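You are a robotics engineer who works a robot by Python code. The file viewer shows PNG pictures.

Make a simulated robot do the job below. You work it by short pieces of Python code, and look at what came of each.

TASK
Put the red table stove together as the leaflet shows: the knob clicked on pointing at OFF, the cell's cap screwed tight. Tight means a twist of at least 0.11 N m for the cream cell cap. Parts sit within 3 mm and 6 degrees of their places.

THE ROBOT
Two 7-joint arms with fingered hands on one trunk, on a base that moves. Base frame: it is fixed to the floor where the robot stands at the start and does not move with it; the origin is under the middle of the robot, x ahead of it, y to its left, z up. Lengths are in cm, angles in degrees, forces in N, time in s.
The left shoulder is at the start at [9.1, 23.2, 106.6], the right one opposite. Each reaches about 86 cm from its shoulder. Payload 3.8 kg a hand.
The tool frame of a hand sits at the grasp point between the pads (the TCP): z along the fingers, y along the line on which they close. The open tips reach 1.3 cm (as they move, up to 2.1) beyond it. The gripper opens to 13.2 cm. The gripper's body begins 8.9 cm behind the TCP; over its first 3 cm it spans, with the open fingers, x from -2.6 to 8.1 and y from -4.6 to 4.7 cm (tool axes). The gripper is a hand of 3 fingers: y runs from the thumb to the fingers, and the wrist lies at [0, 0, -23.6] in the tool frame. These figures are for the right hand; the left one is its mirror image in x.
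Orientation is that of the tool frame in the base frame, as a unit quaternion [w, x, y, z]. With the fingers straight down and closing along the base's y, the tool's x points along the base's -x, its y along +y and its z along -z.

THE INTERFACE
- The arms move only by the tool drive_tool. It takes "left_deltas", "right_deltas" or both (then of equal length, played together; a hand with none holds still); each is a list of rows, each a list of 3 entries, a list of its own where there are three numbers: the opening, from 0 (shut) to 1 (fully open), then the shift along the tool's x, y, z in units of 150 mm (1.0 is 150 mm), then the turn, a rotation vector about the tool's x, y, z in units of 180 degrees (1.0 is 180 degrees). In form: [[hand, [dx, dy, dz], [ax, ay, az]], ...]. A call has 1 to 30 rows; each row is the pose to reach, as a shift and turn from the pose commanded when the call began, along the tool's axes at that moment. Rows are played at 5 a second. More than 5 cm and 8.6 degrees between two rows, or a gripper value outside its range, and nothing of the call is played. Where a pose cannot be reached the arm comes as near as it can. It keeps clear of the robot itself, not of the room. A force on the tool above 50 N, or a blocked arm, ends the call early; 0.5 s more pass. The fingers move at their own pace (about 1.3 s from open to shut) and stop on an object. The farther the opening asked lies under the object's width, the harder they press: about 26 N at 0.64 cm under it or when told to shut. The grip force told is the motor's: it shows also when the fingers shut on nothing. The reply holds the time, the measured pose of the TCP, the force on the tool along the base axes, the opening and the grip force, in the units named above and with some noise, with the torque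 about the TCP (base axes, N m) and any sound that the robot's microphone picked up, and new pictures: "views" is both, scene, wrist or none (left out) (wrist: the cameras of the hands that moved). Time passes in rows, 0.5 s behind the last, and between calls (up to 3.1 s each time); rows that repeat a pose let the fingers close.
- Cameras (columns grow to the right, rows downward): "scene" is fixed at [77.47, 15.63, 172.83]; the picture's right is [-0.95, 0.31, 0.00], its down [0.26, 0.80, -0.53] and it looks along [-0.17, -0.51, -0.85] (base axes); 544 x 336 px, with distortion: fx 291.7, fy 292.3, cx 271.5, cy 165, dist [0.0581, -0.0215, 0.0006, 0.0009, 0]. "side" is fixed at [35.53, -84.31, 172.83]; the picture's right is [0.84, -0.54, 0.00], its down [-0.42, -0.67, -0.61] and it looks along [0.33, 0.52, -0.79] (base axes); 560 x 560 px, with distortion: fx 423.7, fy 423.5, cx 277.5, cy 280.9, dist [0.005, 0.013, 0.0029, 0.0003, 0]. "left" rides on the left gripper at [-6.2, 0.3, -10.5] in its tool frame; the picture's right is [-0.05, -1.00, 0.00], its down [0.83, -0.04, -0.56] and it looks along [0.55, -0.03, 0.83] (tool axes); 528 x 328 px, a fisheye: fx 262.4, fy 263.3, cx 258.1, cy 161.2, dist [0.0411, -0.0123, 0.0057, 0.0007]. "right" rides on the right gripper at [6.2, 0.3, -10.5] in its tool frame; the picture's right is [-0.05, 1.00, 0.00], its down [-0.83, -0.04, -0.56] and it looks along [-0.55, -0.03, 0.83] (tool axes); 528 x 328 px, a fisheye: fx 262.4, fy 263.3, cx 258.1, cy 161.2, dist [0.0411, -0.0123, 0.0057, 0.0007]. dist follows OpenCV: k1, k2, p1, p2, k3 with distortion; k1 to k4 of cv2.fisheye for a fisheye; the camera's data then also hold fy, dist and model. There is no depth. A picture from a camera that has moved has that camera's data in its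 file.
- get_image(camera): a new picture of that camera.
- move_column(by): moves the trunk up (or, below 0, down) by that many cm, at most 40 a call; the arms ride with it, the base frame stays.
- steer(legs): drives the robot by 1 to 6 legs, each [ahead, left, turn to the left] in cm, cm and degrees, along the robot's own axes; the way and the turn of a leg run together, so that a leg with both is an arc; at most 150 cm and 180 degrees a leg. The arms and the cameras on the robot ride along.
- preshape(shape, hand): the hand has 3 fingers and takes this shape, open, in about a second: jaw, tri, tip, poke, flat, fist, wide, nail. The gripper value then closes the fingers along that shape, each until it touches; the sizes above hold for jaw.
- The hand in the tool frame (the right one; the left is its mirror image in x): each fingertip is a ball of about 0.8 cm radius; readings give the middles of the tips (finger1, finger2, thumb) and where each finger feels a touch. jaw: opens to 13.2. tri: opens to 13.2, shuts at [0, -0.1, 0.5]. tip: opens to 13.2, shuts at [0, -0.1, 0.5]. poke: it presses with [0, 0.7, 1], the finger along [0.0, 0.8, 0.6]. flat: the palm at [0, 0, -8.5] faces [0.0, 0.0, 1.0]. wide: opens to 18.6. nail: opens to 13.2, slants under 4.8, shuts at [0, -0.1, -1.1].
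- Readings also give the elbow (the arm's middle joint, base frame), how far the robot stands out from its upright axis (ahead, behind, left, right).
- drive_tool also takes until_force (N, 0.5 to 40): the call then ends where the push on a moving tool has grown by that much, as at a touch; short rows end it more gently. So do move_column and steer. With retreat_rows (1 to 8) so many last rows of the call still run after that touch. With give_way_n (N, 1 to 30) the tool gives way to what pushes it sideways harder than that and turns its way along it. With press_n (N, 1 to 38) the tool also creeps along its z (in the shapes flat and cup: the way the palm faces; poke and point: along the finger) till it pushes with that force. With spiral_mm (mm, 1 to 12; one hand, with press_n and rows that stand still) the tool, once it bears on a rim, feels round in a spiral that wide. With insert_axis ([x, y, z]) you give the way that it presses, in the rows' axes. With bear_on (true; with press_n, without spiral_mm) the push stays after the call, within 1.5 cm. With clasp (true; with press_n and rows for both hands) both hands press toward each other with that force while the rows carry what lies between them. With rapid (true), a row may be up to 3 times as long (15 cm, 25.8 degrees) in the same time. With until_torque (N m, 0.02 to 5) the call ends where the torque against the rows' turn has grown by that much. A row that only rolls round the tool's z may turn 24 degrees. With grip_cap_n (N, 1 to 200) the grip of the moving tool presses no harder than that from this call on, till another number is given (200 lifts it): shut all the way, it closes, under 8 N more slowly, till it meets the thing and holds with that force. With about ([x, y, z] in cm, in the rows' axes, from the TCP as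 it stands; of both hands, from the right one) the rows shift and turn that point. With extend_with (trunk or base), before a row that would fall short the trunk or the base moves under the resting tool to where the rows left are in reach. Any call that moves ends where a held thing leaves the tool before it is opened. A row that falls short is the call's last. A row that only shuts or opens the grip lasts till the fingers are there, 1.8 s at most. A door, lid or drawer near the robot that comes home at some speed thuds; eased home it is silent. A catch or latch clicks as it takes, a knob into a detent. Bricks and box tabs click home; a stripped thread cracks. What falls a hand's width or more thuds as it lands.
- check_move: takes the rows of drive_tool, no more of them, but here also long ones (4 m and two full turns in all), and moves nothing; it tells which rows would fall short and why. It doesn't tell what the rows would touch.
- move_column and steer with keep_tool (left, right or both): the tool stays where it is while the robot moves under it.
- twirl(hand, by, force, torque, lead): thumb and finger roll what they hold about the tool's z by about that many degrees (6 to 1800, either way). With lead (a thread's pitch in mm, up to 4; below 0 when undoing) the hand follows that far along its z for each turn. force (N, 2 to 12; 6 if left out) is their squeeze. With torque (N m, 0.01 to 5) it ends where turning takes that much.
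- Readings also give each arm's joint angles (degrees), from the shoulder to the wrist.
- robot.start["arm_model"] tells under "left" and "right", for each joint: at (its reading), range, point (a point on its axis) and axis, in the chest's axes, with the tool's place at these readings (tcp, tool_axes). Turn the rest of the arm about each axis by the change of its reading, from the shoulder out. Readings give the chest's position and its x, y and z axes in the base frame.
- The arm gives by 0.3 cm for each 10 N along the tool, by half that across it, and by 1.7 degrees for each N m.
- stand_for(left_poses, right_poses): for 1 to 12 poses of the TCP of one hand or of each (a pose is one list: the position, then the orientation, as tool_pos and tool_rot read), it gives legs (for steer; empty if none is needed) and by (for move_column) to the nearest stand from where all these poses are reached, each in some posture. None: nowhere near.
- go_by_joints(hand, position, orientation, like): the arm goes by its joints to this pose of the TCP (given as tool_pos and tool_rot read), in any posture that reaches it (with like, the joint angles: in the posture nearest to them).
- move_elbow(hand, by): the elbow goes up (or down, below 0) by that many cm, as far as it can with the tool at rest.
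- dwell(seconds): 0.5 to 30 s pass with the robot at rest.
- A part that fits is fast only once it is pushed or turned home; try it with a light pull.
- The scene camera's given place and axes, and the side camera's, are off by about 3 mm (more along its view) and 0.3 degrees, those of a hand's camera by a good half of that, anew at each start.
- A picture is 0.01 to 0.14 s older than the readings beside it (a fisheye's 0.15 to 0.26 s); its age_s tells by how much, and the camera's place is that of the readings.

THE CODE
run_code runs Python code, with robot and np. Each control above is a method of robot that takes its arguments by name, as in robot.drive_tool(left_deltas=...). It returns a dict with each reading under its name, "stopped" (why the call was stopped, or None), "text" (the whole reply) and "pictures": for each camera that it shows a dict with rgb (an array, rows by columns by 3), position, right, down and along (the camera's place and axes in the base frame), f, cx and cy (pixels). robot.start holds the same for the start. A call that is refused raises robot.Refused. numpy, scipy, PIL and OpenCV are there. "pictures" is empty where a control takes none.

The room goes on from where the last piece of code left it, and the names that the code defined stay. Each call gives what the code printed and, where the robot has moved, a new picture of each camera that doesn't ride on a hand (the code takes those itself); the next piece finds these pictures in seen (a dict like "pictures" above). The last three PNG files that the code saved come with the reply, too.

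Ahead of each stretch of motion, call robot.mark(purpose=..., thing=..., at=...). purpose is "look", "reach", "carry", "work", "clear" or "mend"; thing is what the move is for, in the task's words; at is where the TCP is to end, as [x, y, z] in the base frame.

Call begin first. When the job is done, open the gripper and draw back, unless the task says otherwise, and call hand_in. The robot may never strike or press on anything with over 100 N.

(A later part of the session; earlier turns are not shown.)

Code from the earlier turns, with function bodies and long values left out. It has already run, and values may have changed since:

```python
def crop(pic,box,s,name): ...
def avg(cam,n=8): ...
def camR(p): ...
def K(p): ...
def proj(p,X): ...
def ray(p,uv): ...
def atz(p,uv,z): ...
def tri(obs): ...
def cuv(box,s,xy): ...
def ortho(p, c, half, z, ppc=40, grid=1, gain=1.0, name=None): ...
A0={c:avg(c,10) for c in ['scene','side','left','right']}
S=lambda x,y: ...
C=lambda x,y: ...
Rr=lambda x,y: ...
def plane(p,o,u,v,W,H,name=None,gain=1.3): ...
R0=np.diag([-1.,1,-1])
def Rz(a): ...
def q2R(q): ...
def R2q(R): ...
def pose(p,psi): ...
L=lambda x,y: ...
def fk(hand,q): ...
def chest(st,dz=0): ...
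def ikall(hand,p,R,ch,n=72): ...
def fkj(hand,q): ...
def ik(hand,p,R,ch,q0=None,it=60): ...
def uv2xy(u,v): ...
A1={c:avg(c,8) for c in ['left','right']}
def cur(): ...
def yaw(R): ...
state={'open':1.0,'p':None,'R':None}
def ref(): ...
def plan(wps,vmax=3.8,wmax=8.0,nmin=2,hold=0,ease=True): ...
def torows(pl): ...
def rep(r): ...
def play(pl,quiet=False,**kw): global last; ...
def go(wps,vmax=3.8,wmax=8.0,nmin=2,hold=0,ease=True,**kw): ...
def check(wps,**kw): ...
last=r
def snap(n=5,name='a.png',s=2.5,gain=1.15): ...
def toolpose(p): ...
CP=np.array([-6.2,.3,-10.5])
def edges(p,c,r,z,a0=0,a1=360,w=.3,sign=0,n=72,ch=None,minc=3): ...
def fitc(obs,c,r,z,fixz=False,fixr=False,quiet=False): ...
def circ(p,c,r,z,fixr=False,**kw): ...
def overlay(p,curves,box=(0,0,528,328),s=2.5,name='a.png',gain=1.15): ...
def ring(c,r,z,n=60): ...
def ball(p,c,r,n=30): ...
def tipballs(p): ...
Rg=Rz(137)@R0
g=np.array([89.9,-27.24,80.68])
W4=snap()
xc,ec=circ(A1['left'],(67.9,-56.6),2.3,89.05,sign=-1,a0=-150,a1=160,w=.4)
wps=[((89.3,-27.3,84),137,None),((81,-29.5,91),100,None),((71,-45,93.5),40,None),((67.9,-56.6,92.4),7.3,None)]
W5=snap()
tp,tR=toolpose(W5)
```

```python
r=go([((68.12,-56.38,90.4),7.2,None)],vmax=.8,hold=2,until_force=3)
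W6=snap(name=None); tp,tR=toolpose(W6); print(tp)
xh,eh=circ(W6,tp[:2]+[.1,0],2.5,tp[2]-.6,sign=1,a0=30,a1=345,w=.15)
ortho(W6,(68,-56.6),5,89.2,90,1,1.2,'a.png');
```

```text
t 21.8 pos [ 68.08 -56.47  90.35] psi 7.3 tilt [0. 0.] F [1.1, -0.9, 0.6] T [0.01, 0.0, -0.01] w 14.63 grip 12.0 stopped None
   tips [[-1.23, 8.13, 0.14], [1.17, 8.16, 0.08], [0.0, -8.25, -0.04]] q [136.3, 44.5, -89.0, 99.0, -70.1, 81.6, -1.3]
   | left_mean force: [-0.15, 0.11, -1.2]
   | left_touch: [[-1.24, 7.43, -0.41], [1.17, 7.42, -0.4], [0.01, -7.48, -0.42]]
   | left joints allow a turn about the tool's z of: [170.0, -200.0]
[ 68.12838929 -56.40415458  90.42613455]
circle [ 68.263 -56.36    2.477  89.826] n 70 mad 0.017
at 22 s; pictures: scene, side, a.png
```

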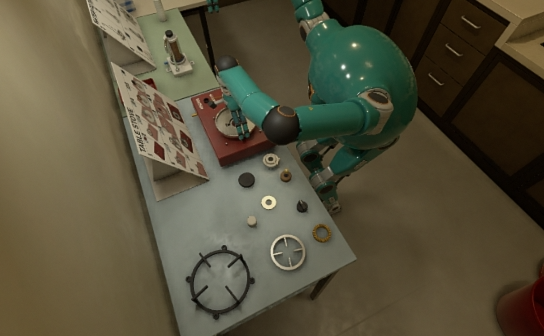

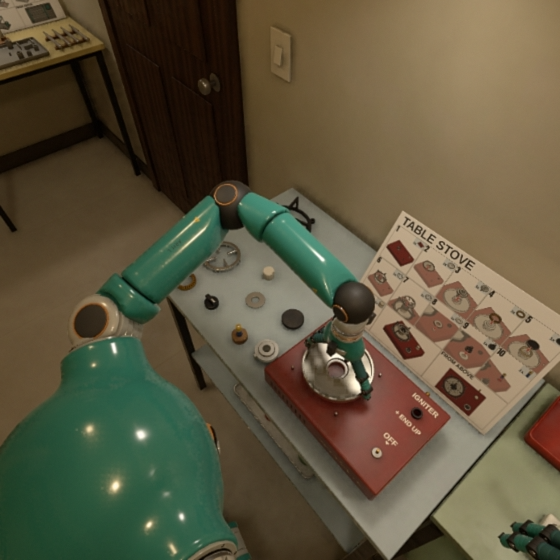

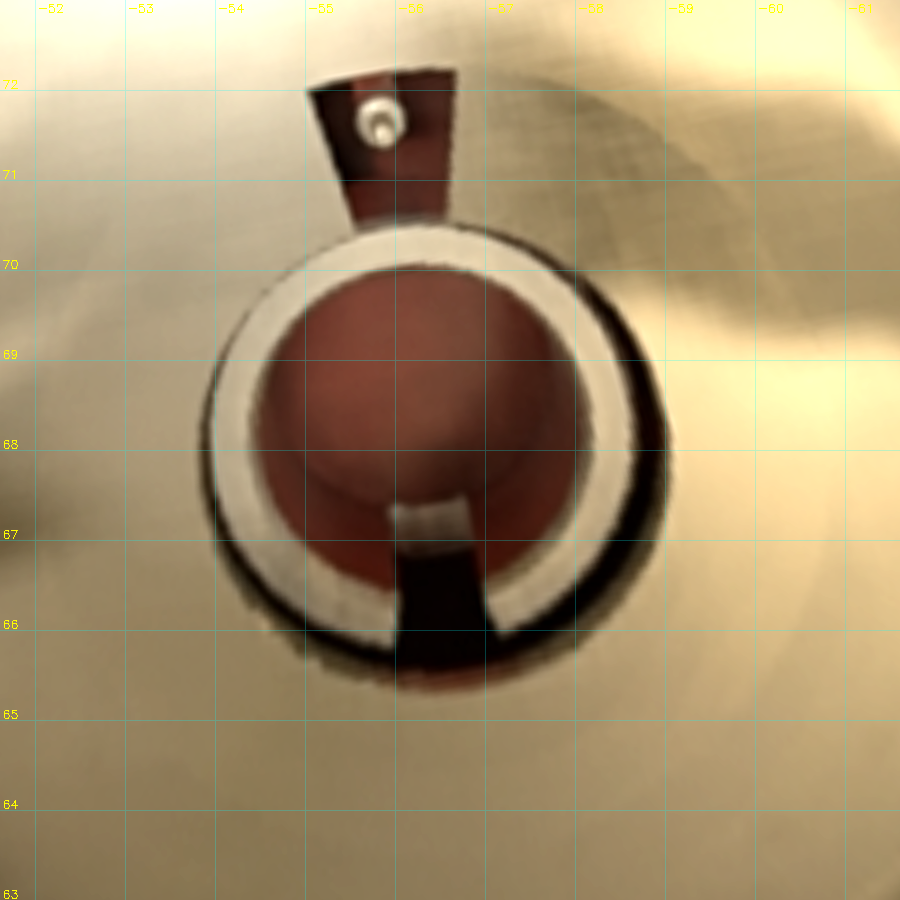

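```python
xo,eo=circ(W6,(68.15,-56.3),2.34,89.2,sign=-1,a0=-160,a1=170,w=.12)
xi,ei=circ(W6,(68.15,-56.3),1.88,89.2,sign=1,a0=-160,a1=170,w=.15)
r=go([((68.06,-56.33,89.9),7.2,None),((68.06,-56.33,87.6),7.2,None)],vmax=.3,ease=False,until_force=3)
W7=snap(); tp,tR=toolpose(W7); print(tp)
```

```text
circle [ 68.125 -56.291   2.345  89.2  ] n 72 mad 0.008
circle [ 68.182 -56.296   1.888  89.2  ] n 72 mad 0.02
t 24.2 pos [ 68.15 -56.37  88.37] psi 7.3 tilt [0. 0.] F [0.5, -0.5, 1.2] T [0.02, 0.02, 0.03] w 14.67 grip 11.7 stopped stopped in row 9 (left hand): the force on the tool changed by as much as was asked; the commanded pose now lies on the row's line, as far along as the tool got
   tips [[-1.23, 8.13, 0.14], [1.17, 8.16, 0.08], [0.0, -8.25, -0.04]] q [134.5, 44.3, -89.9, 100.2, -72.1, 79.9, -0.4]
   | left_touch: [[-1.22, 7.54, -0.43], [1.15, 7.46, -0.39], [0.07, -7.49, -0.46]]
   | left joints allow a turn about the tool's z of: [170.0, -200.0]
   | stopped in row 9 (left hand): the force on the tool changed by as much as was asked; the commanded pose now lies on the row's line, as far along as the tool got
[ 68.10605354 -56.44415602  88.54857739]
at 24 s; pictures: scene, side, a.png
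```

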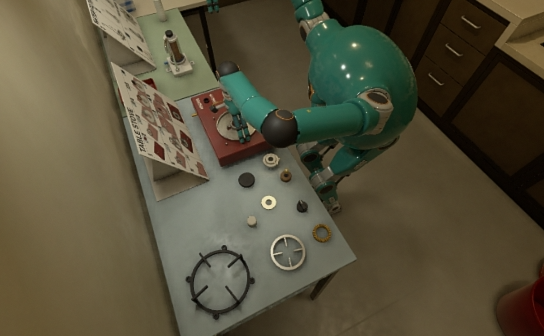

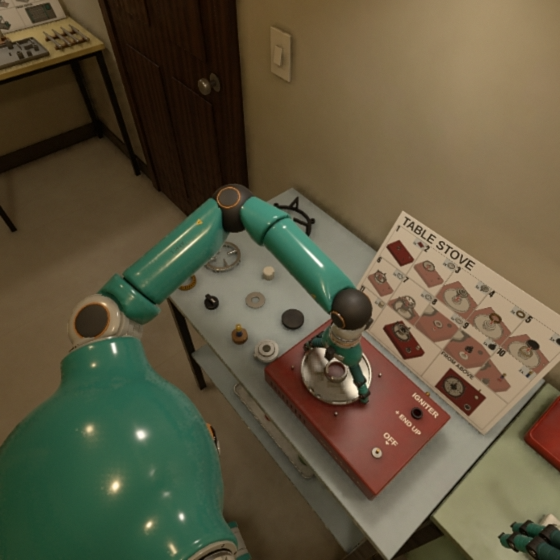

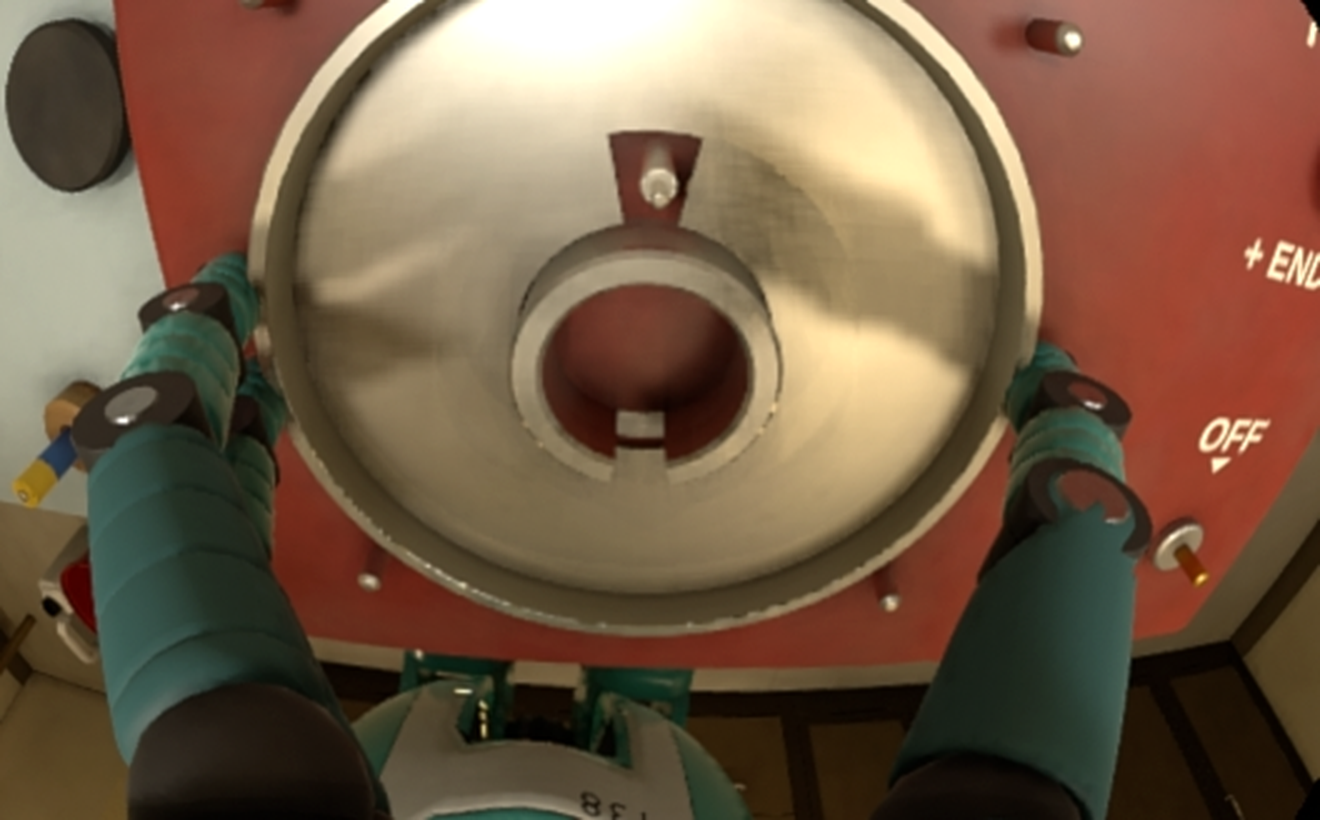

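```python
STV=87.65
SEAT=np.array([68.15,-56.35])
def setref(p=None,psi=None):
    pc,Rc=cur(); state['p']=pc if p is None else np.array(p,float); state['R']=Rz(yaw(Rc) if psi is None else psi)@R0
setref((68.08,-56.35,88.38),7.2)
robot.mark(purpose='clear',thing='drip tray',at=[68.1,-56.4,92])
p0,Rc=ref()
r=play([(p0,Rc,.88),(p0+[0,0,.4],Rc,.88)],quiet=True)
robot.mark(purpose='reach',thing='burner base',at=[59.7,-41.3,82.5])
r=go([((68,-56,92.5),7.2,.8),((63,-45.5,93),38,.48),((59.8,-41.1,90.5),52,.44),((59.8,-41.1,87),52,.44)],vmax=3.2,hold=2)
W8=snap(); tp,tR=toolpose(W8); print(tp)
ortho(W8,(59.7,-41.3),6,82.5,80,1,1.1,'b.png');
```

```text
t 28.4 pos [ 59.71 -41.1   87.06] psi 52.1 tilt [ 0.1 -0.1] F [0.4, -0.1, 0.1] T [0.01, 0.0, 0.01] w 8.18 grip 0.0 stopped None
   tips [[-1.15, 4.94, 0.53], [1.25, 4.76, 0.48], [0.04, -4.96, 0.39]] q [136.2, 74.4, -96.3, 133.1, -75.2, 74.8, 45.8]
   | left_mean force: [-0.09, -0.23, -0.04]
   | left joints allow a turn about the tool's z of: [220.0, -130.0]
[ 59.7254747  -41.02751135  86.99635795]
at 28 s; pictures: scene, side, a.png, b.png
```

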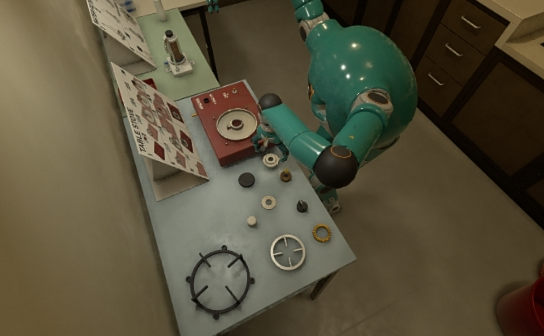

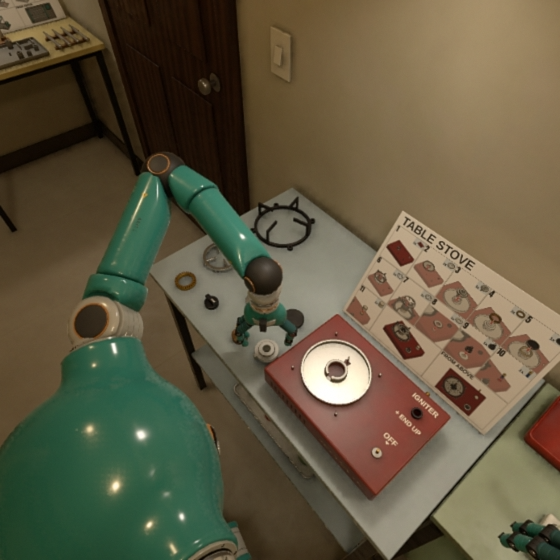

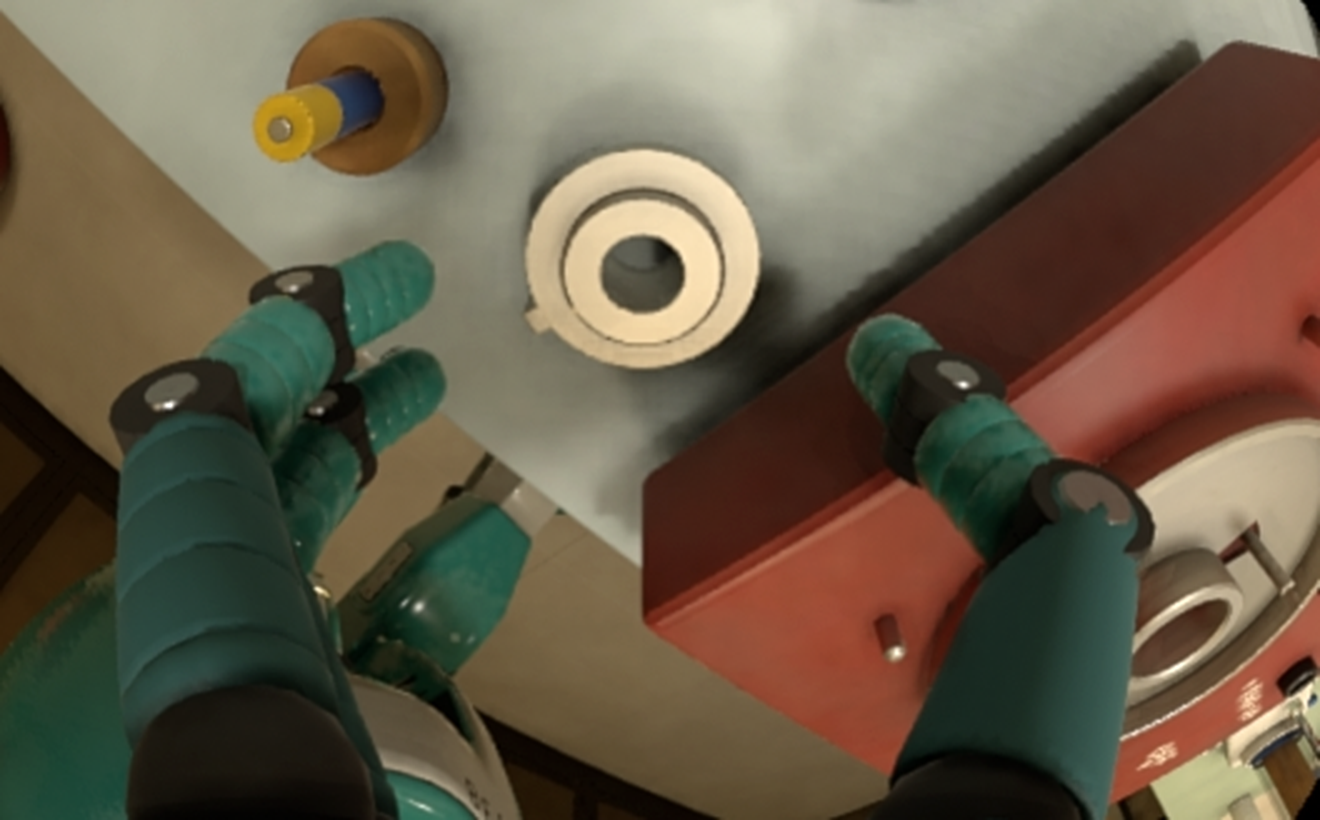

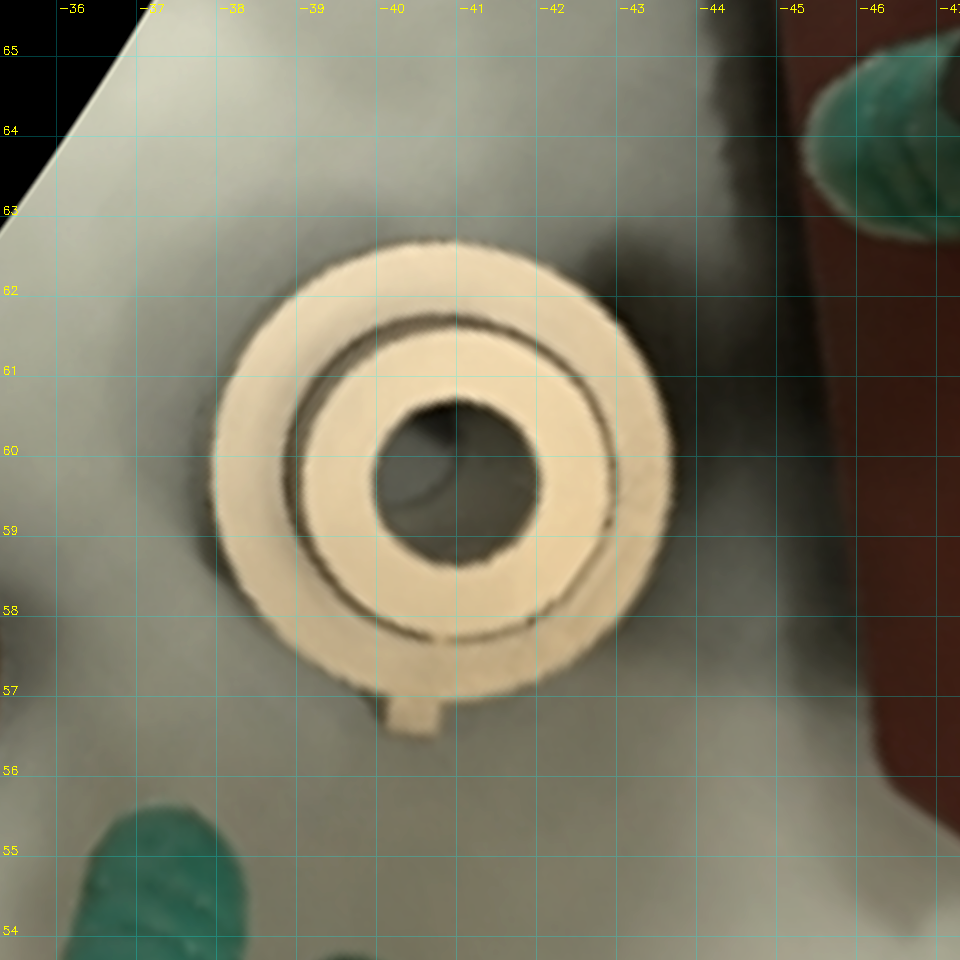

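```python
def intool(p,uv,axis,val):
    tp,tR=toolpose(p); d=tR.T@ray(p,uv)[0]; o=CP; return o+d*(val-o[axis])/d[axis]
px=lambda x,y:cuv((0,0),2.5,(x,y))
for nm,q,x in [('th knuckle2',(958,374),-1.0),('th knuckle1',(1093,496),-1.2),('th k1 outer',(1153,530),-1.2),('th k2 outer',(1005,385),-1.0),('th prox outer',(1130,700),0),('th tip',(885,355),0),('f k2',(294,282),-2.2),('f k1',(171,389),-2.4),('f k1 outer',(110,415),-2.4)]:
    print(nm,intool(W8,px(*q),0,x).round(2))
# burner base circles in two views
L1=A1['left']
xa,ea=circ(W8,(59.8,-40.83),2.87,82.5,sign=-1,a0=-170,a1=160,w=.2)
xb,eb=circ(W8,(59.66,-41.0),1.03,82.5,sign=1,w=.2)
ortho(L1,(59.7,-41.3),6,82.5,60,1,1.1,'a.png'); ortho(A0['right'],(59.7,-41.3),6,82.5,60,1,.9,'b.png');
print('stove wall top edge',atz(W8,px(645,620),STV),atz(W8,px(1000,395),STV))
```

```text
th knuckle2 [-1.   -5.41 -1.36]
th knuckle1 [-1.2  -6.11 -4.81]
th k1 outer [-1.2  -6.79 -5.53]
th k2 outer [-1.   -6.26 -1.64]
th prox outer [ 0.   -6.03 -7.33]
th tip [-0.   -5.03  1.  ]
f k2 [-2.2   5.8  -1.42]
f k1 [-2.4   5.77 -4.94]
f k1 outer [-2.4   6.34 -5.53]
circle [ 59.803 -40.816   2.865  82.5  ] n 72 mad 0.008
circle [ 59.662 -41.004   1.044  82.5  ] n 72 mad 0.005
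stove wall top edge [ 55.9366696  -46.45441072  87.65      ] [ 65.33330634 -45.16446003  87.65      ]
at 28 s; pictures: a.png, b.png
```

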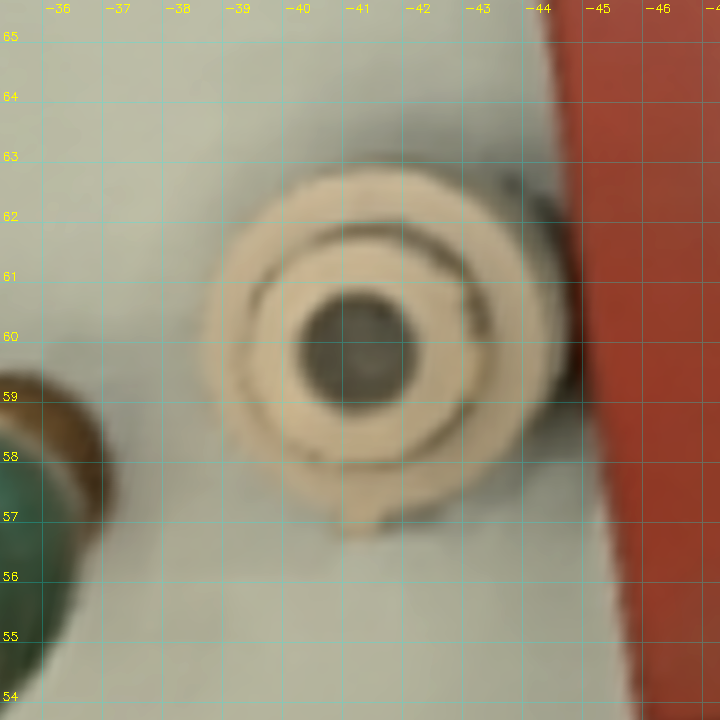

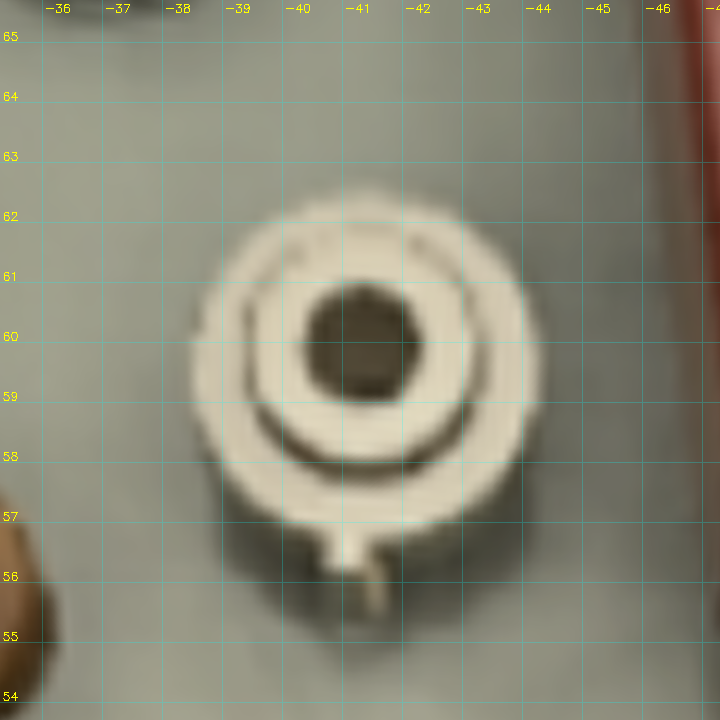

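```python
r=go([((59.8,-40.8,89.8),36,.42),((59.75,-40.85,90.0),-28,.40),((59.74,-40.9,86.0),-50,.39)],vmax=2.0,wmax=8.2,hold=2)
W9=snap(); tp,tR=toolpose(W9); print(tp)
ortho(W9,(59.7,-41.0),5,82.25,90,1,1.0,'b.png');
xa9,ea9=circ(W9,(59.74,-40.9),2.91,82.25,sign=-1,a0=-170,a1=160,w=.3)
xb9,eb9=circ(W9,(59.74,-40.9),1.03,82.85,sign=1,w=.3)
fitc([(W8,ea),(W9,ea9)],(59.74,-40.9),2.9,82.3); fitc([(W8,eb),(W9,eb9)],(59.74,-40.9),1.0,82.9);
```

```text
t 32.0 pos [ 59.77 -40.91  85.94] psi -49.9 tilt [0.  0.1] F [-0.8, 0.4, -0.1] T [-0.02, 0.02, 0.0] w 7.4 grip 0.0 stopped None
   tips [[-1.2, 4.49, 0.52], [1.22, 4.46, 0.46], [-0.04, -4.56, 0.43]] q [126.5, 74.2, -87.9, 133.2, -78.6, 78.5, -55.1]
   | left_mean force: [0.26, -0.27, 0.2]
   | left joints allow a turn about the tool's z of: [120.0, -230.0]
[ 59.66643714 -40.74894868  86.04967081]
circle [ 59.673 -41.022   2.934  82.25 ] n 72 mad 0.008
circle [ 59.677 -41.027   1.03   82.85 ] n 72 mad 0.006
circle [ 59.657 -40.962   2.963  82.062] n 144 mad 0.026
circle [ 59.658 -40.958   1.039  82.645] n 144 mad 0.024
at 32 s; pictures: scene, side, a.png, b.png
```

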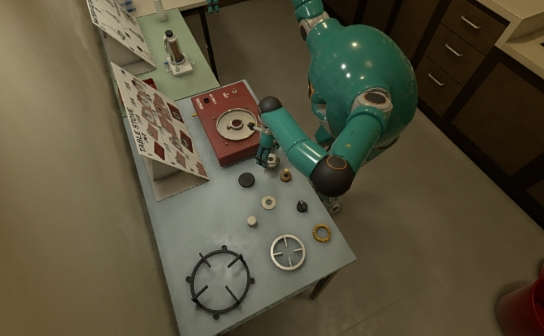

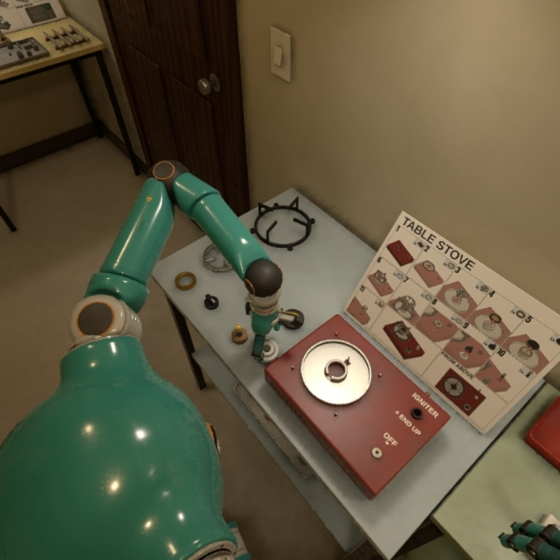

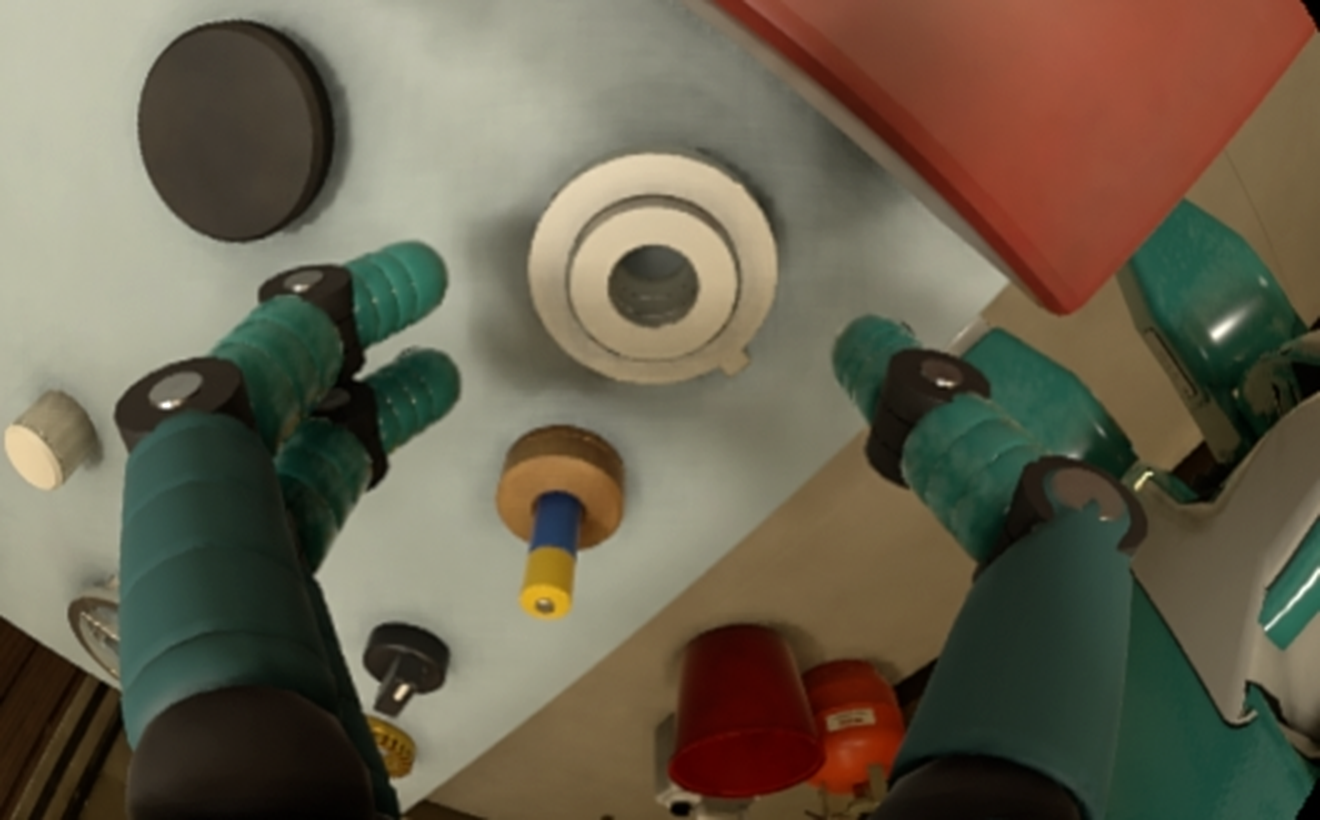

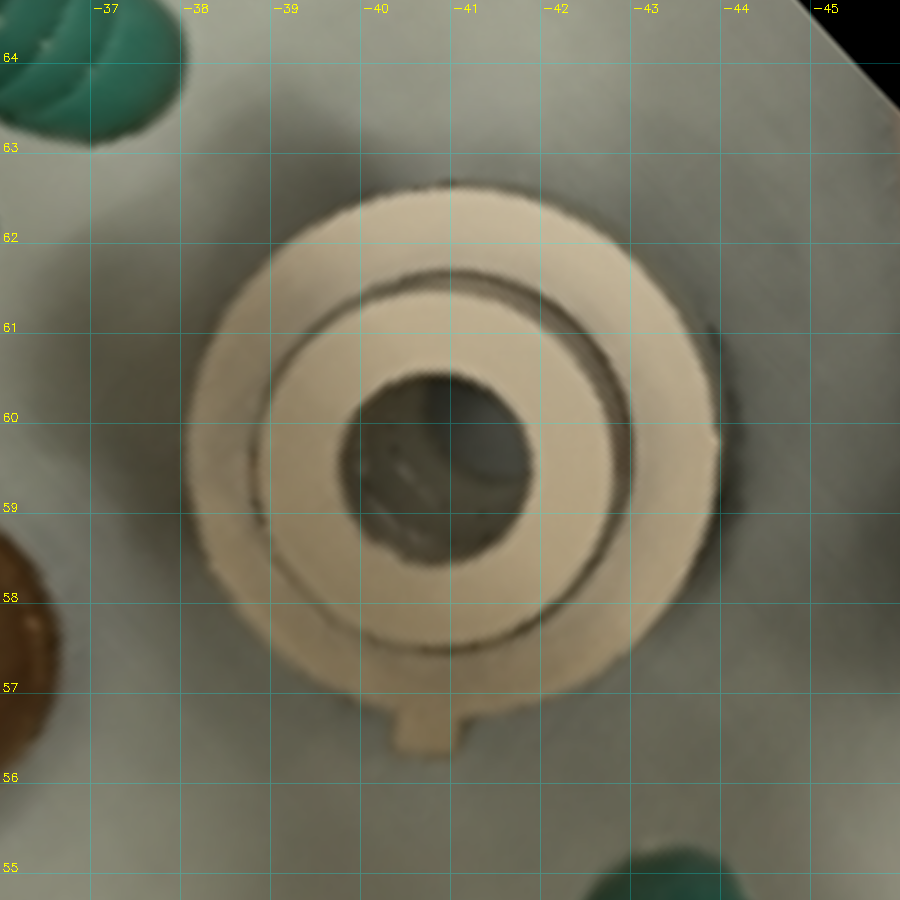

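```python
r=go([((59.73,-41.02,84),-50,.385),((59.73,-41.05,82.2),-50,.385)],vmax=.5,ease=False,until_force=4)
if not r['stopped']:
    p0,Rc=ref(); r=play([(p0,Rc,.24)]*3,grip_cap_n=12)
W10=snap(); tp,tR=toolpose(W10); print(tp)
```

```text
t 34.1 pos [ 59.72 -41.18  82.26] psi -49.8 tilt [0.2 0.1] F [0.0, 0.0, -0.2] T [0.01, 0.02, 0.03] w 7.28 grip 0.1 stopped None
   tips [[-1.2, 4.45, 0.53], [1.22, 4.46, 0.46], [-0.01, -4.46, 0.36]] q [124.3, 72.4, -91.8, 133.7, -84.2, 74.9, -53.1]
   | left joints allow a turn about the tool's z of: [120.0, -220.0]
t 35.5 pos [ 59.7  -41.17  82.26] psi -49.8 tilt [0.2 0.1] F [-0.5, 0.4, -0.8] T [0.01, -0.01, 0.02] w 4.96 grip 12.4 stopped None
   tips [[-1.19, 3.33, 0.53], [1.24, 3.37, 0.52], [-0.01, -3.49, 0.43]] q [124.3, 72.4, -91.8, 133.8, -84.2, 74.9, -53.0]
   | left_mean force: [-0.07, 0.18, 0.08]
   | left_touch: [[-0.91, 2.83, 0.52], [0.91, 2.74, 0.54], [0.04, -2.8, 0.49]]
   | left joints allow a turn about the tool's z of: [120.0, -220.0]
[ 59.69646365 -40.9854597   82.19382634]
at 36 s; pictures: scene, side, a.png
```

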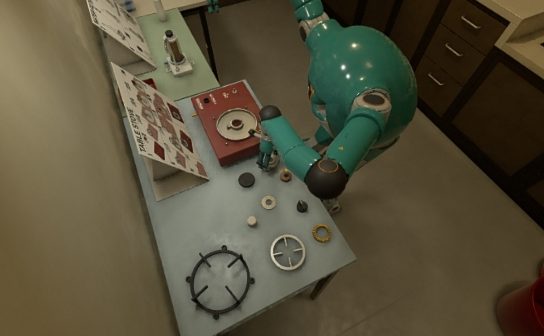

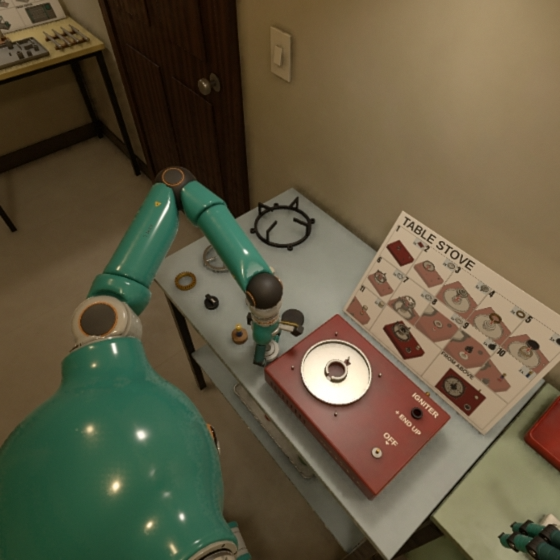

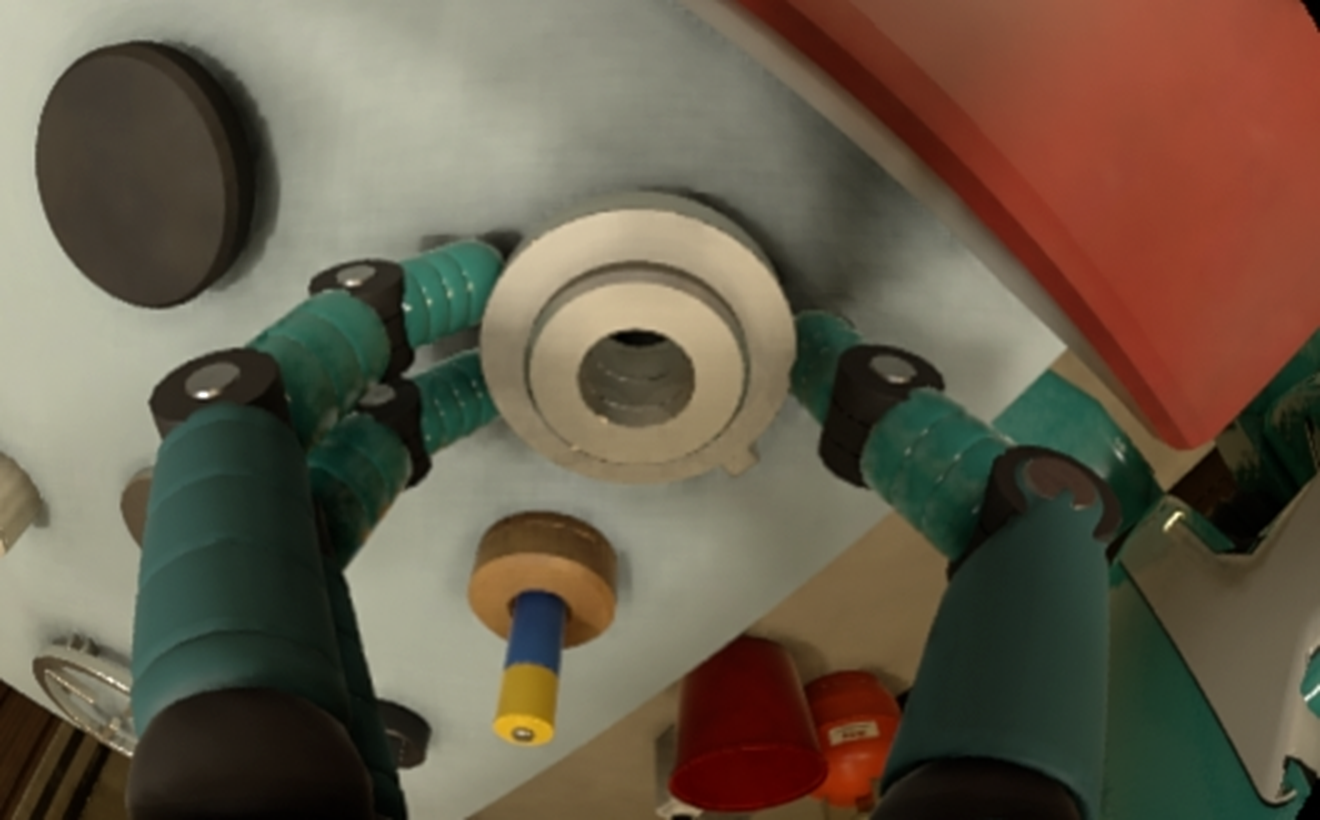

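```python
robot.mark(purpose='carry',thing='burner base',at=[68.15,-56.35,90.1])
r=go([((59.7,-40.9,86),-50,None),((60.3,-42,92),-48,None),((65,-51,94.2),-41,None),((68.1,-56.35,93.2),-37.1,None)],vmax=3,hold=2)
W11=snap(); tp,tR=toolpose(W11); print(tp)
zf=tp[2]-.1
xa,ea=circ(W11,tp[:2],2.93,zf,sign=-1,a0=-170,a1=160,w=.3)
xb,eb=circ(W11,tp[:2],1.03,zf+.6,sign=1,w=.3)
ortho(W11,SEAT,5,zf,90,1,1.0,'b.png');ortho(W11,SEAT,5,89.25,90,1,1.2,'c.png');
```

```text
t 37.0 pos [ 60.12 -41.58  90.68] psi -48.8 tilt [-0.3 -0.4] F [0.0, 0.2, -0.6] T [0.02, -0.02, 0.01] w 4.31 grip 0.0 stopped stopped in row 6 (left hand): the held thing left the tool; the commanded pose is now the measured one
   tips [[-1.19, 3.02, 0.53], [1.2, 2.95, 0.57], [0.01, -3.07, 0.35]] q [131.8, 74.3, -84.4, 130.5, -71.3, 82.8, -55.2]
   | left joints allow a turn about the tool's z of: [120.0, -230.0]
   | stopped in row 6 (left hand): the held thing left the tool; the commanded pose is now the measured one
[ 60.16329423 -41.6194674   90.90565958]
circle [ 60.138 -41.393   2.876  90.806] n 18 mad 0.054
circle [ 58.312 -55.087  14.582  91.406] n 11 mad 0.026
at 38 s; pictures: scene, side, a.png, b.png, c.png
```

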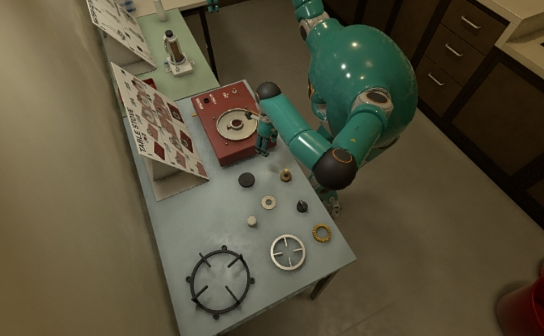

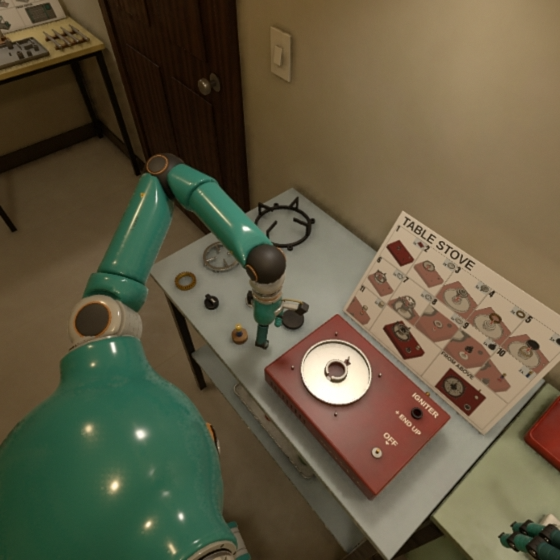

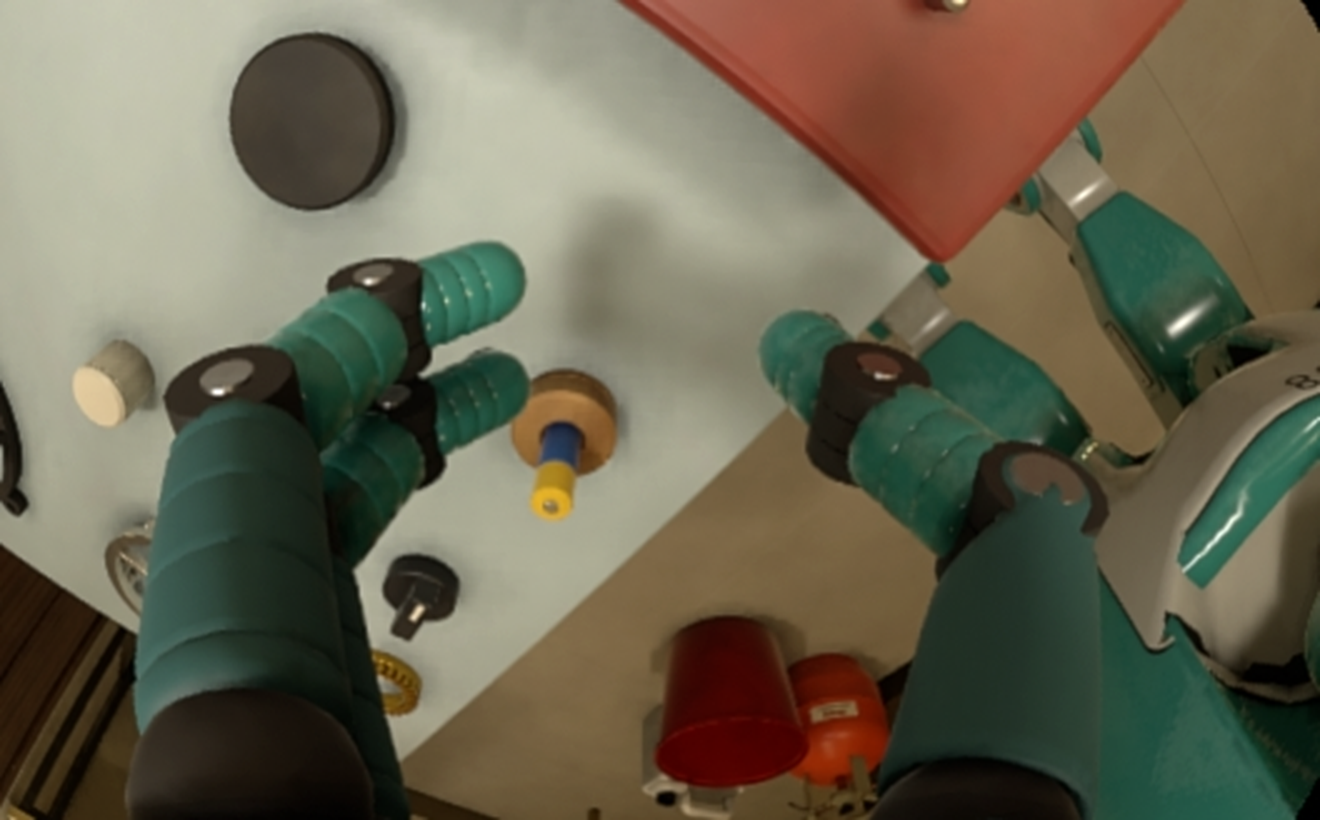

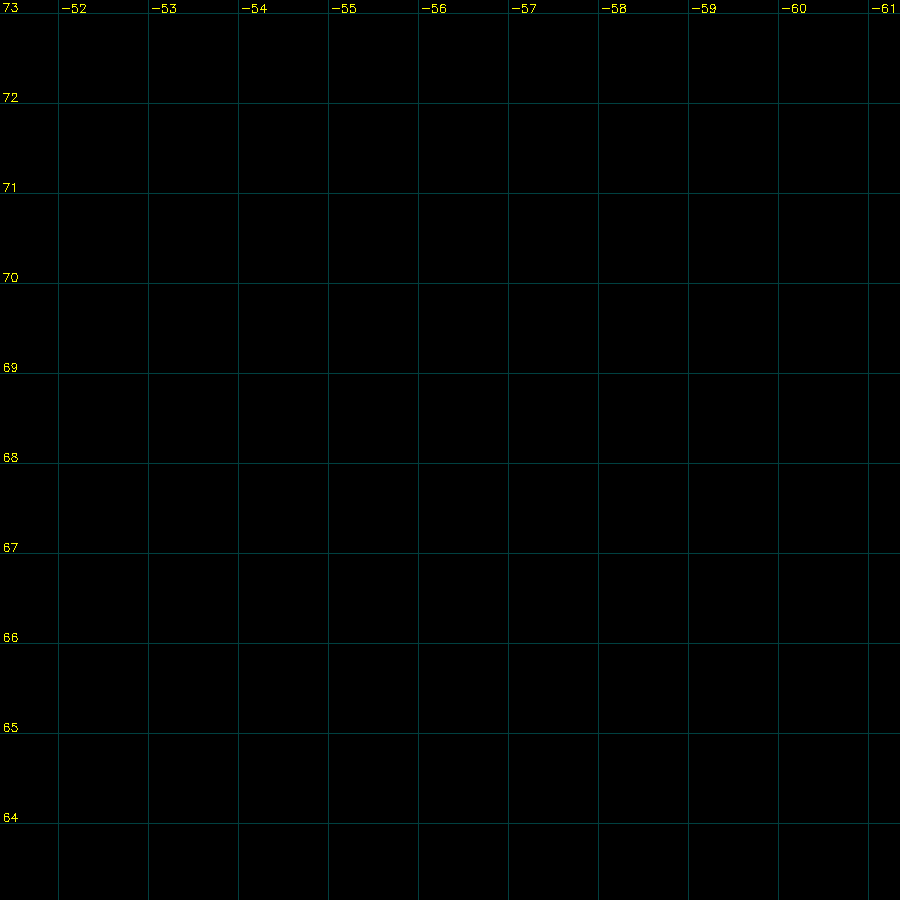

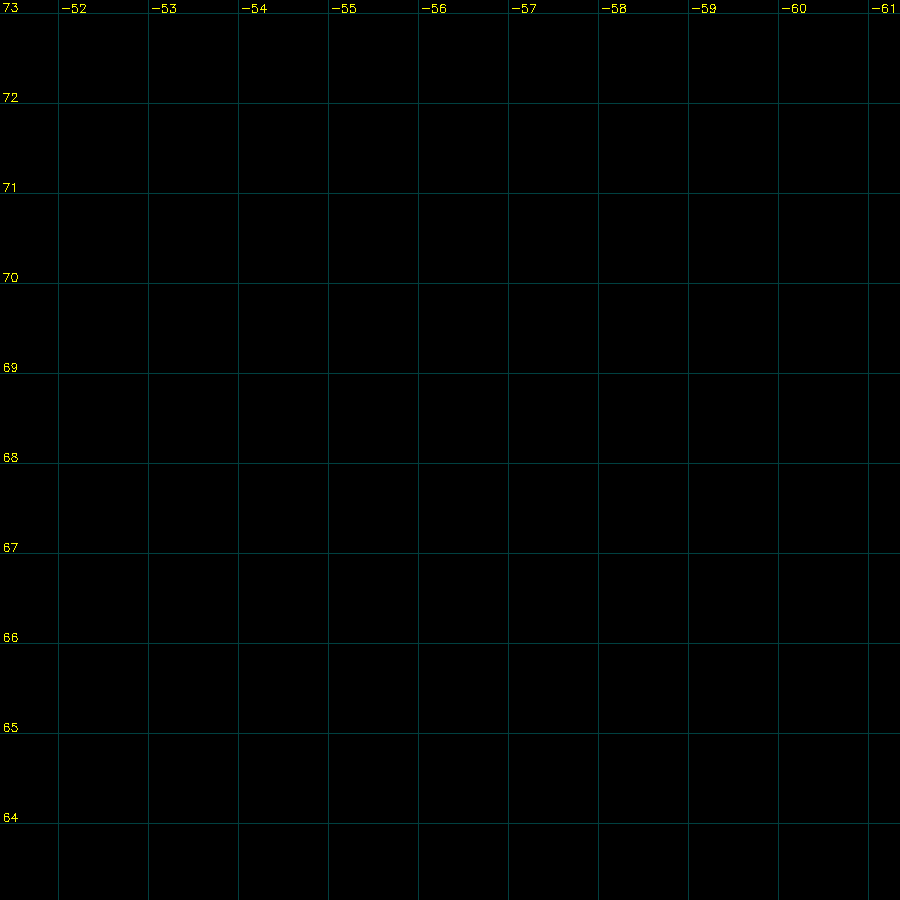

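```python
print(last['text'])
B={c:avg(c,4) for c in ['scene','side','left','right']}
crop(np.clip(B['scene']['rgb']*1.4,0,255).astype(np.uint8),(0,0,544,336),2.8,'a.png')
crop(np.clip(B['side']['rgb']*1.4,0,255).astype(np.uint8),(0,100,560,560),2.6,'b.png')
crop(np.clip(B['left']['rgb']*1.4,0,255).astype(np.uint8),(0,0,528,328),2.5,'c.png')
```

```text
time_s: 37.0
left_tool_pos: [60.12, -41.58, 90.68]
left_tool_rot: [0.004, 0.413, 0.911, -0.001]
left_contact_force: [0.0, 0.2, -0.6]
left_wrist_torque: [0.02, -0.02, 0.01]
left_width: 4.31
left_finger_force: 0.0
left_shape: wide
left_fingertips: [[-1.19, 3.02, 0.53], [1.2, 2.95, 0.57], [0.01, -3.07, 0.35]]
left_joint angles: [131.8, 74.3, -84.4, 130.5, -71.3, 82.8, -55.2]
left_elbow: [54.11, -12.51, 117.21]
right_tool_pos: [64.72, -100.6, 110.94]
right_tool_rot: [0.0, 0.002, 1.0, 0.0]
right_contact_force: [0.3, 0.7, 0.4]
right_wrist_torque: [0.02, -0.03, 0.05]
right_width: 13.2
right_finger_force: 0.0
right_shape: jaw
right_fingertips: [[1.18, 7.35, 0.44], [-1.23, 7.3, 0.46], [0.02, -7.47, 0.4]]
right_joint angles: [21.5, 130.6, 23.2, 79.0, -53.3, 106.7, 101.8]
right_elbow: [36.95, -103.89, 124.32]
left joints allow a turn about the tool's z of: [120.0, -230.0]
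trunk travel left (down, up): [-35.3, 12.9]
robot x, y, heading: [21.68, -56.23, -0.2]
stands out: [47.6, 28.0, 50.5, 55.5]
chest position: [26.25, -56.0, 105.17]
chest axes: [[0.8757, -0.0042, -0.4829], [0.0046, 1.0, -0.0003], [0.4829, -0.0019, 0.8757]]
stopped in row 6 (left hand): the held thing left the tool; the commanded pose is now the measured one
at 38 s; pictures: a.png, b.png, c.png
```

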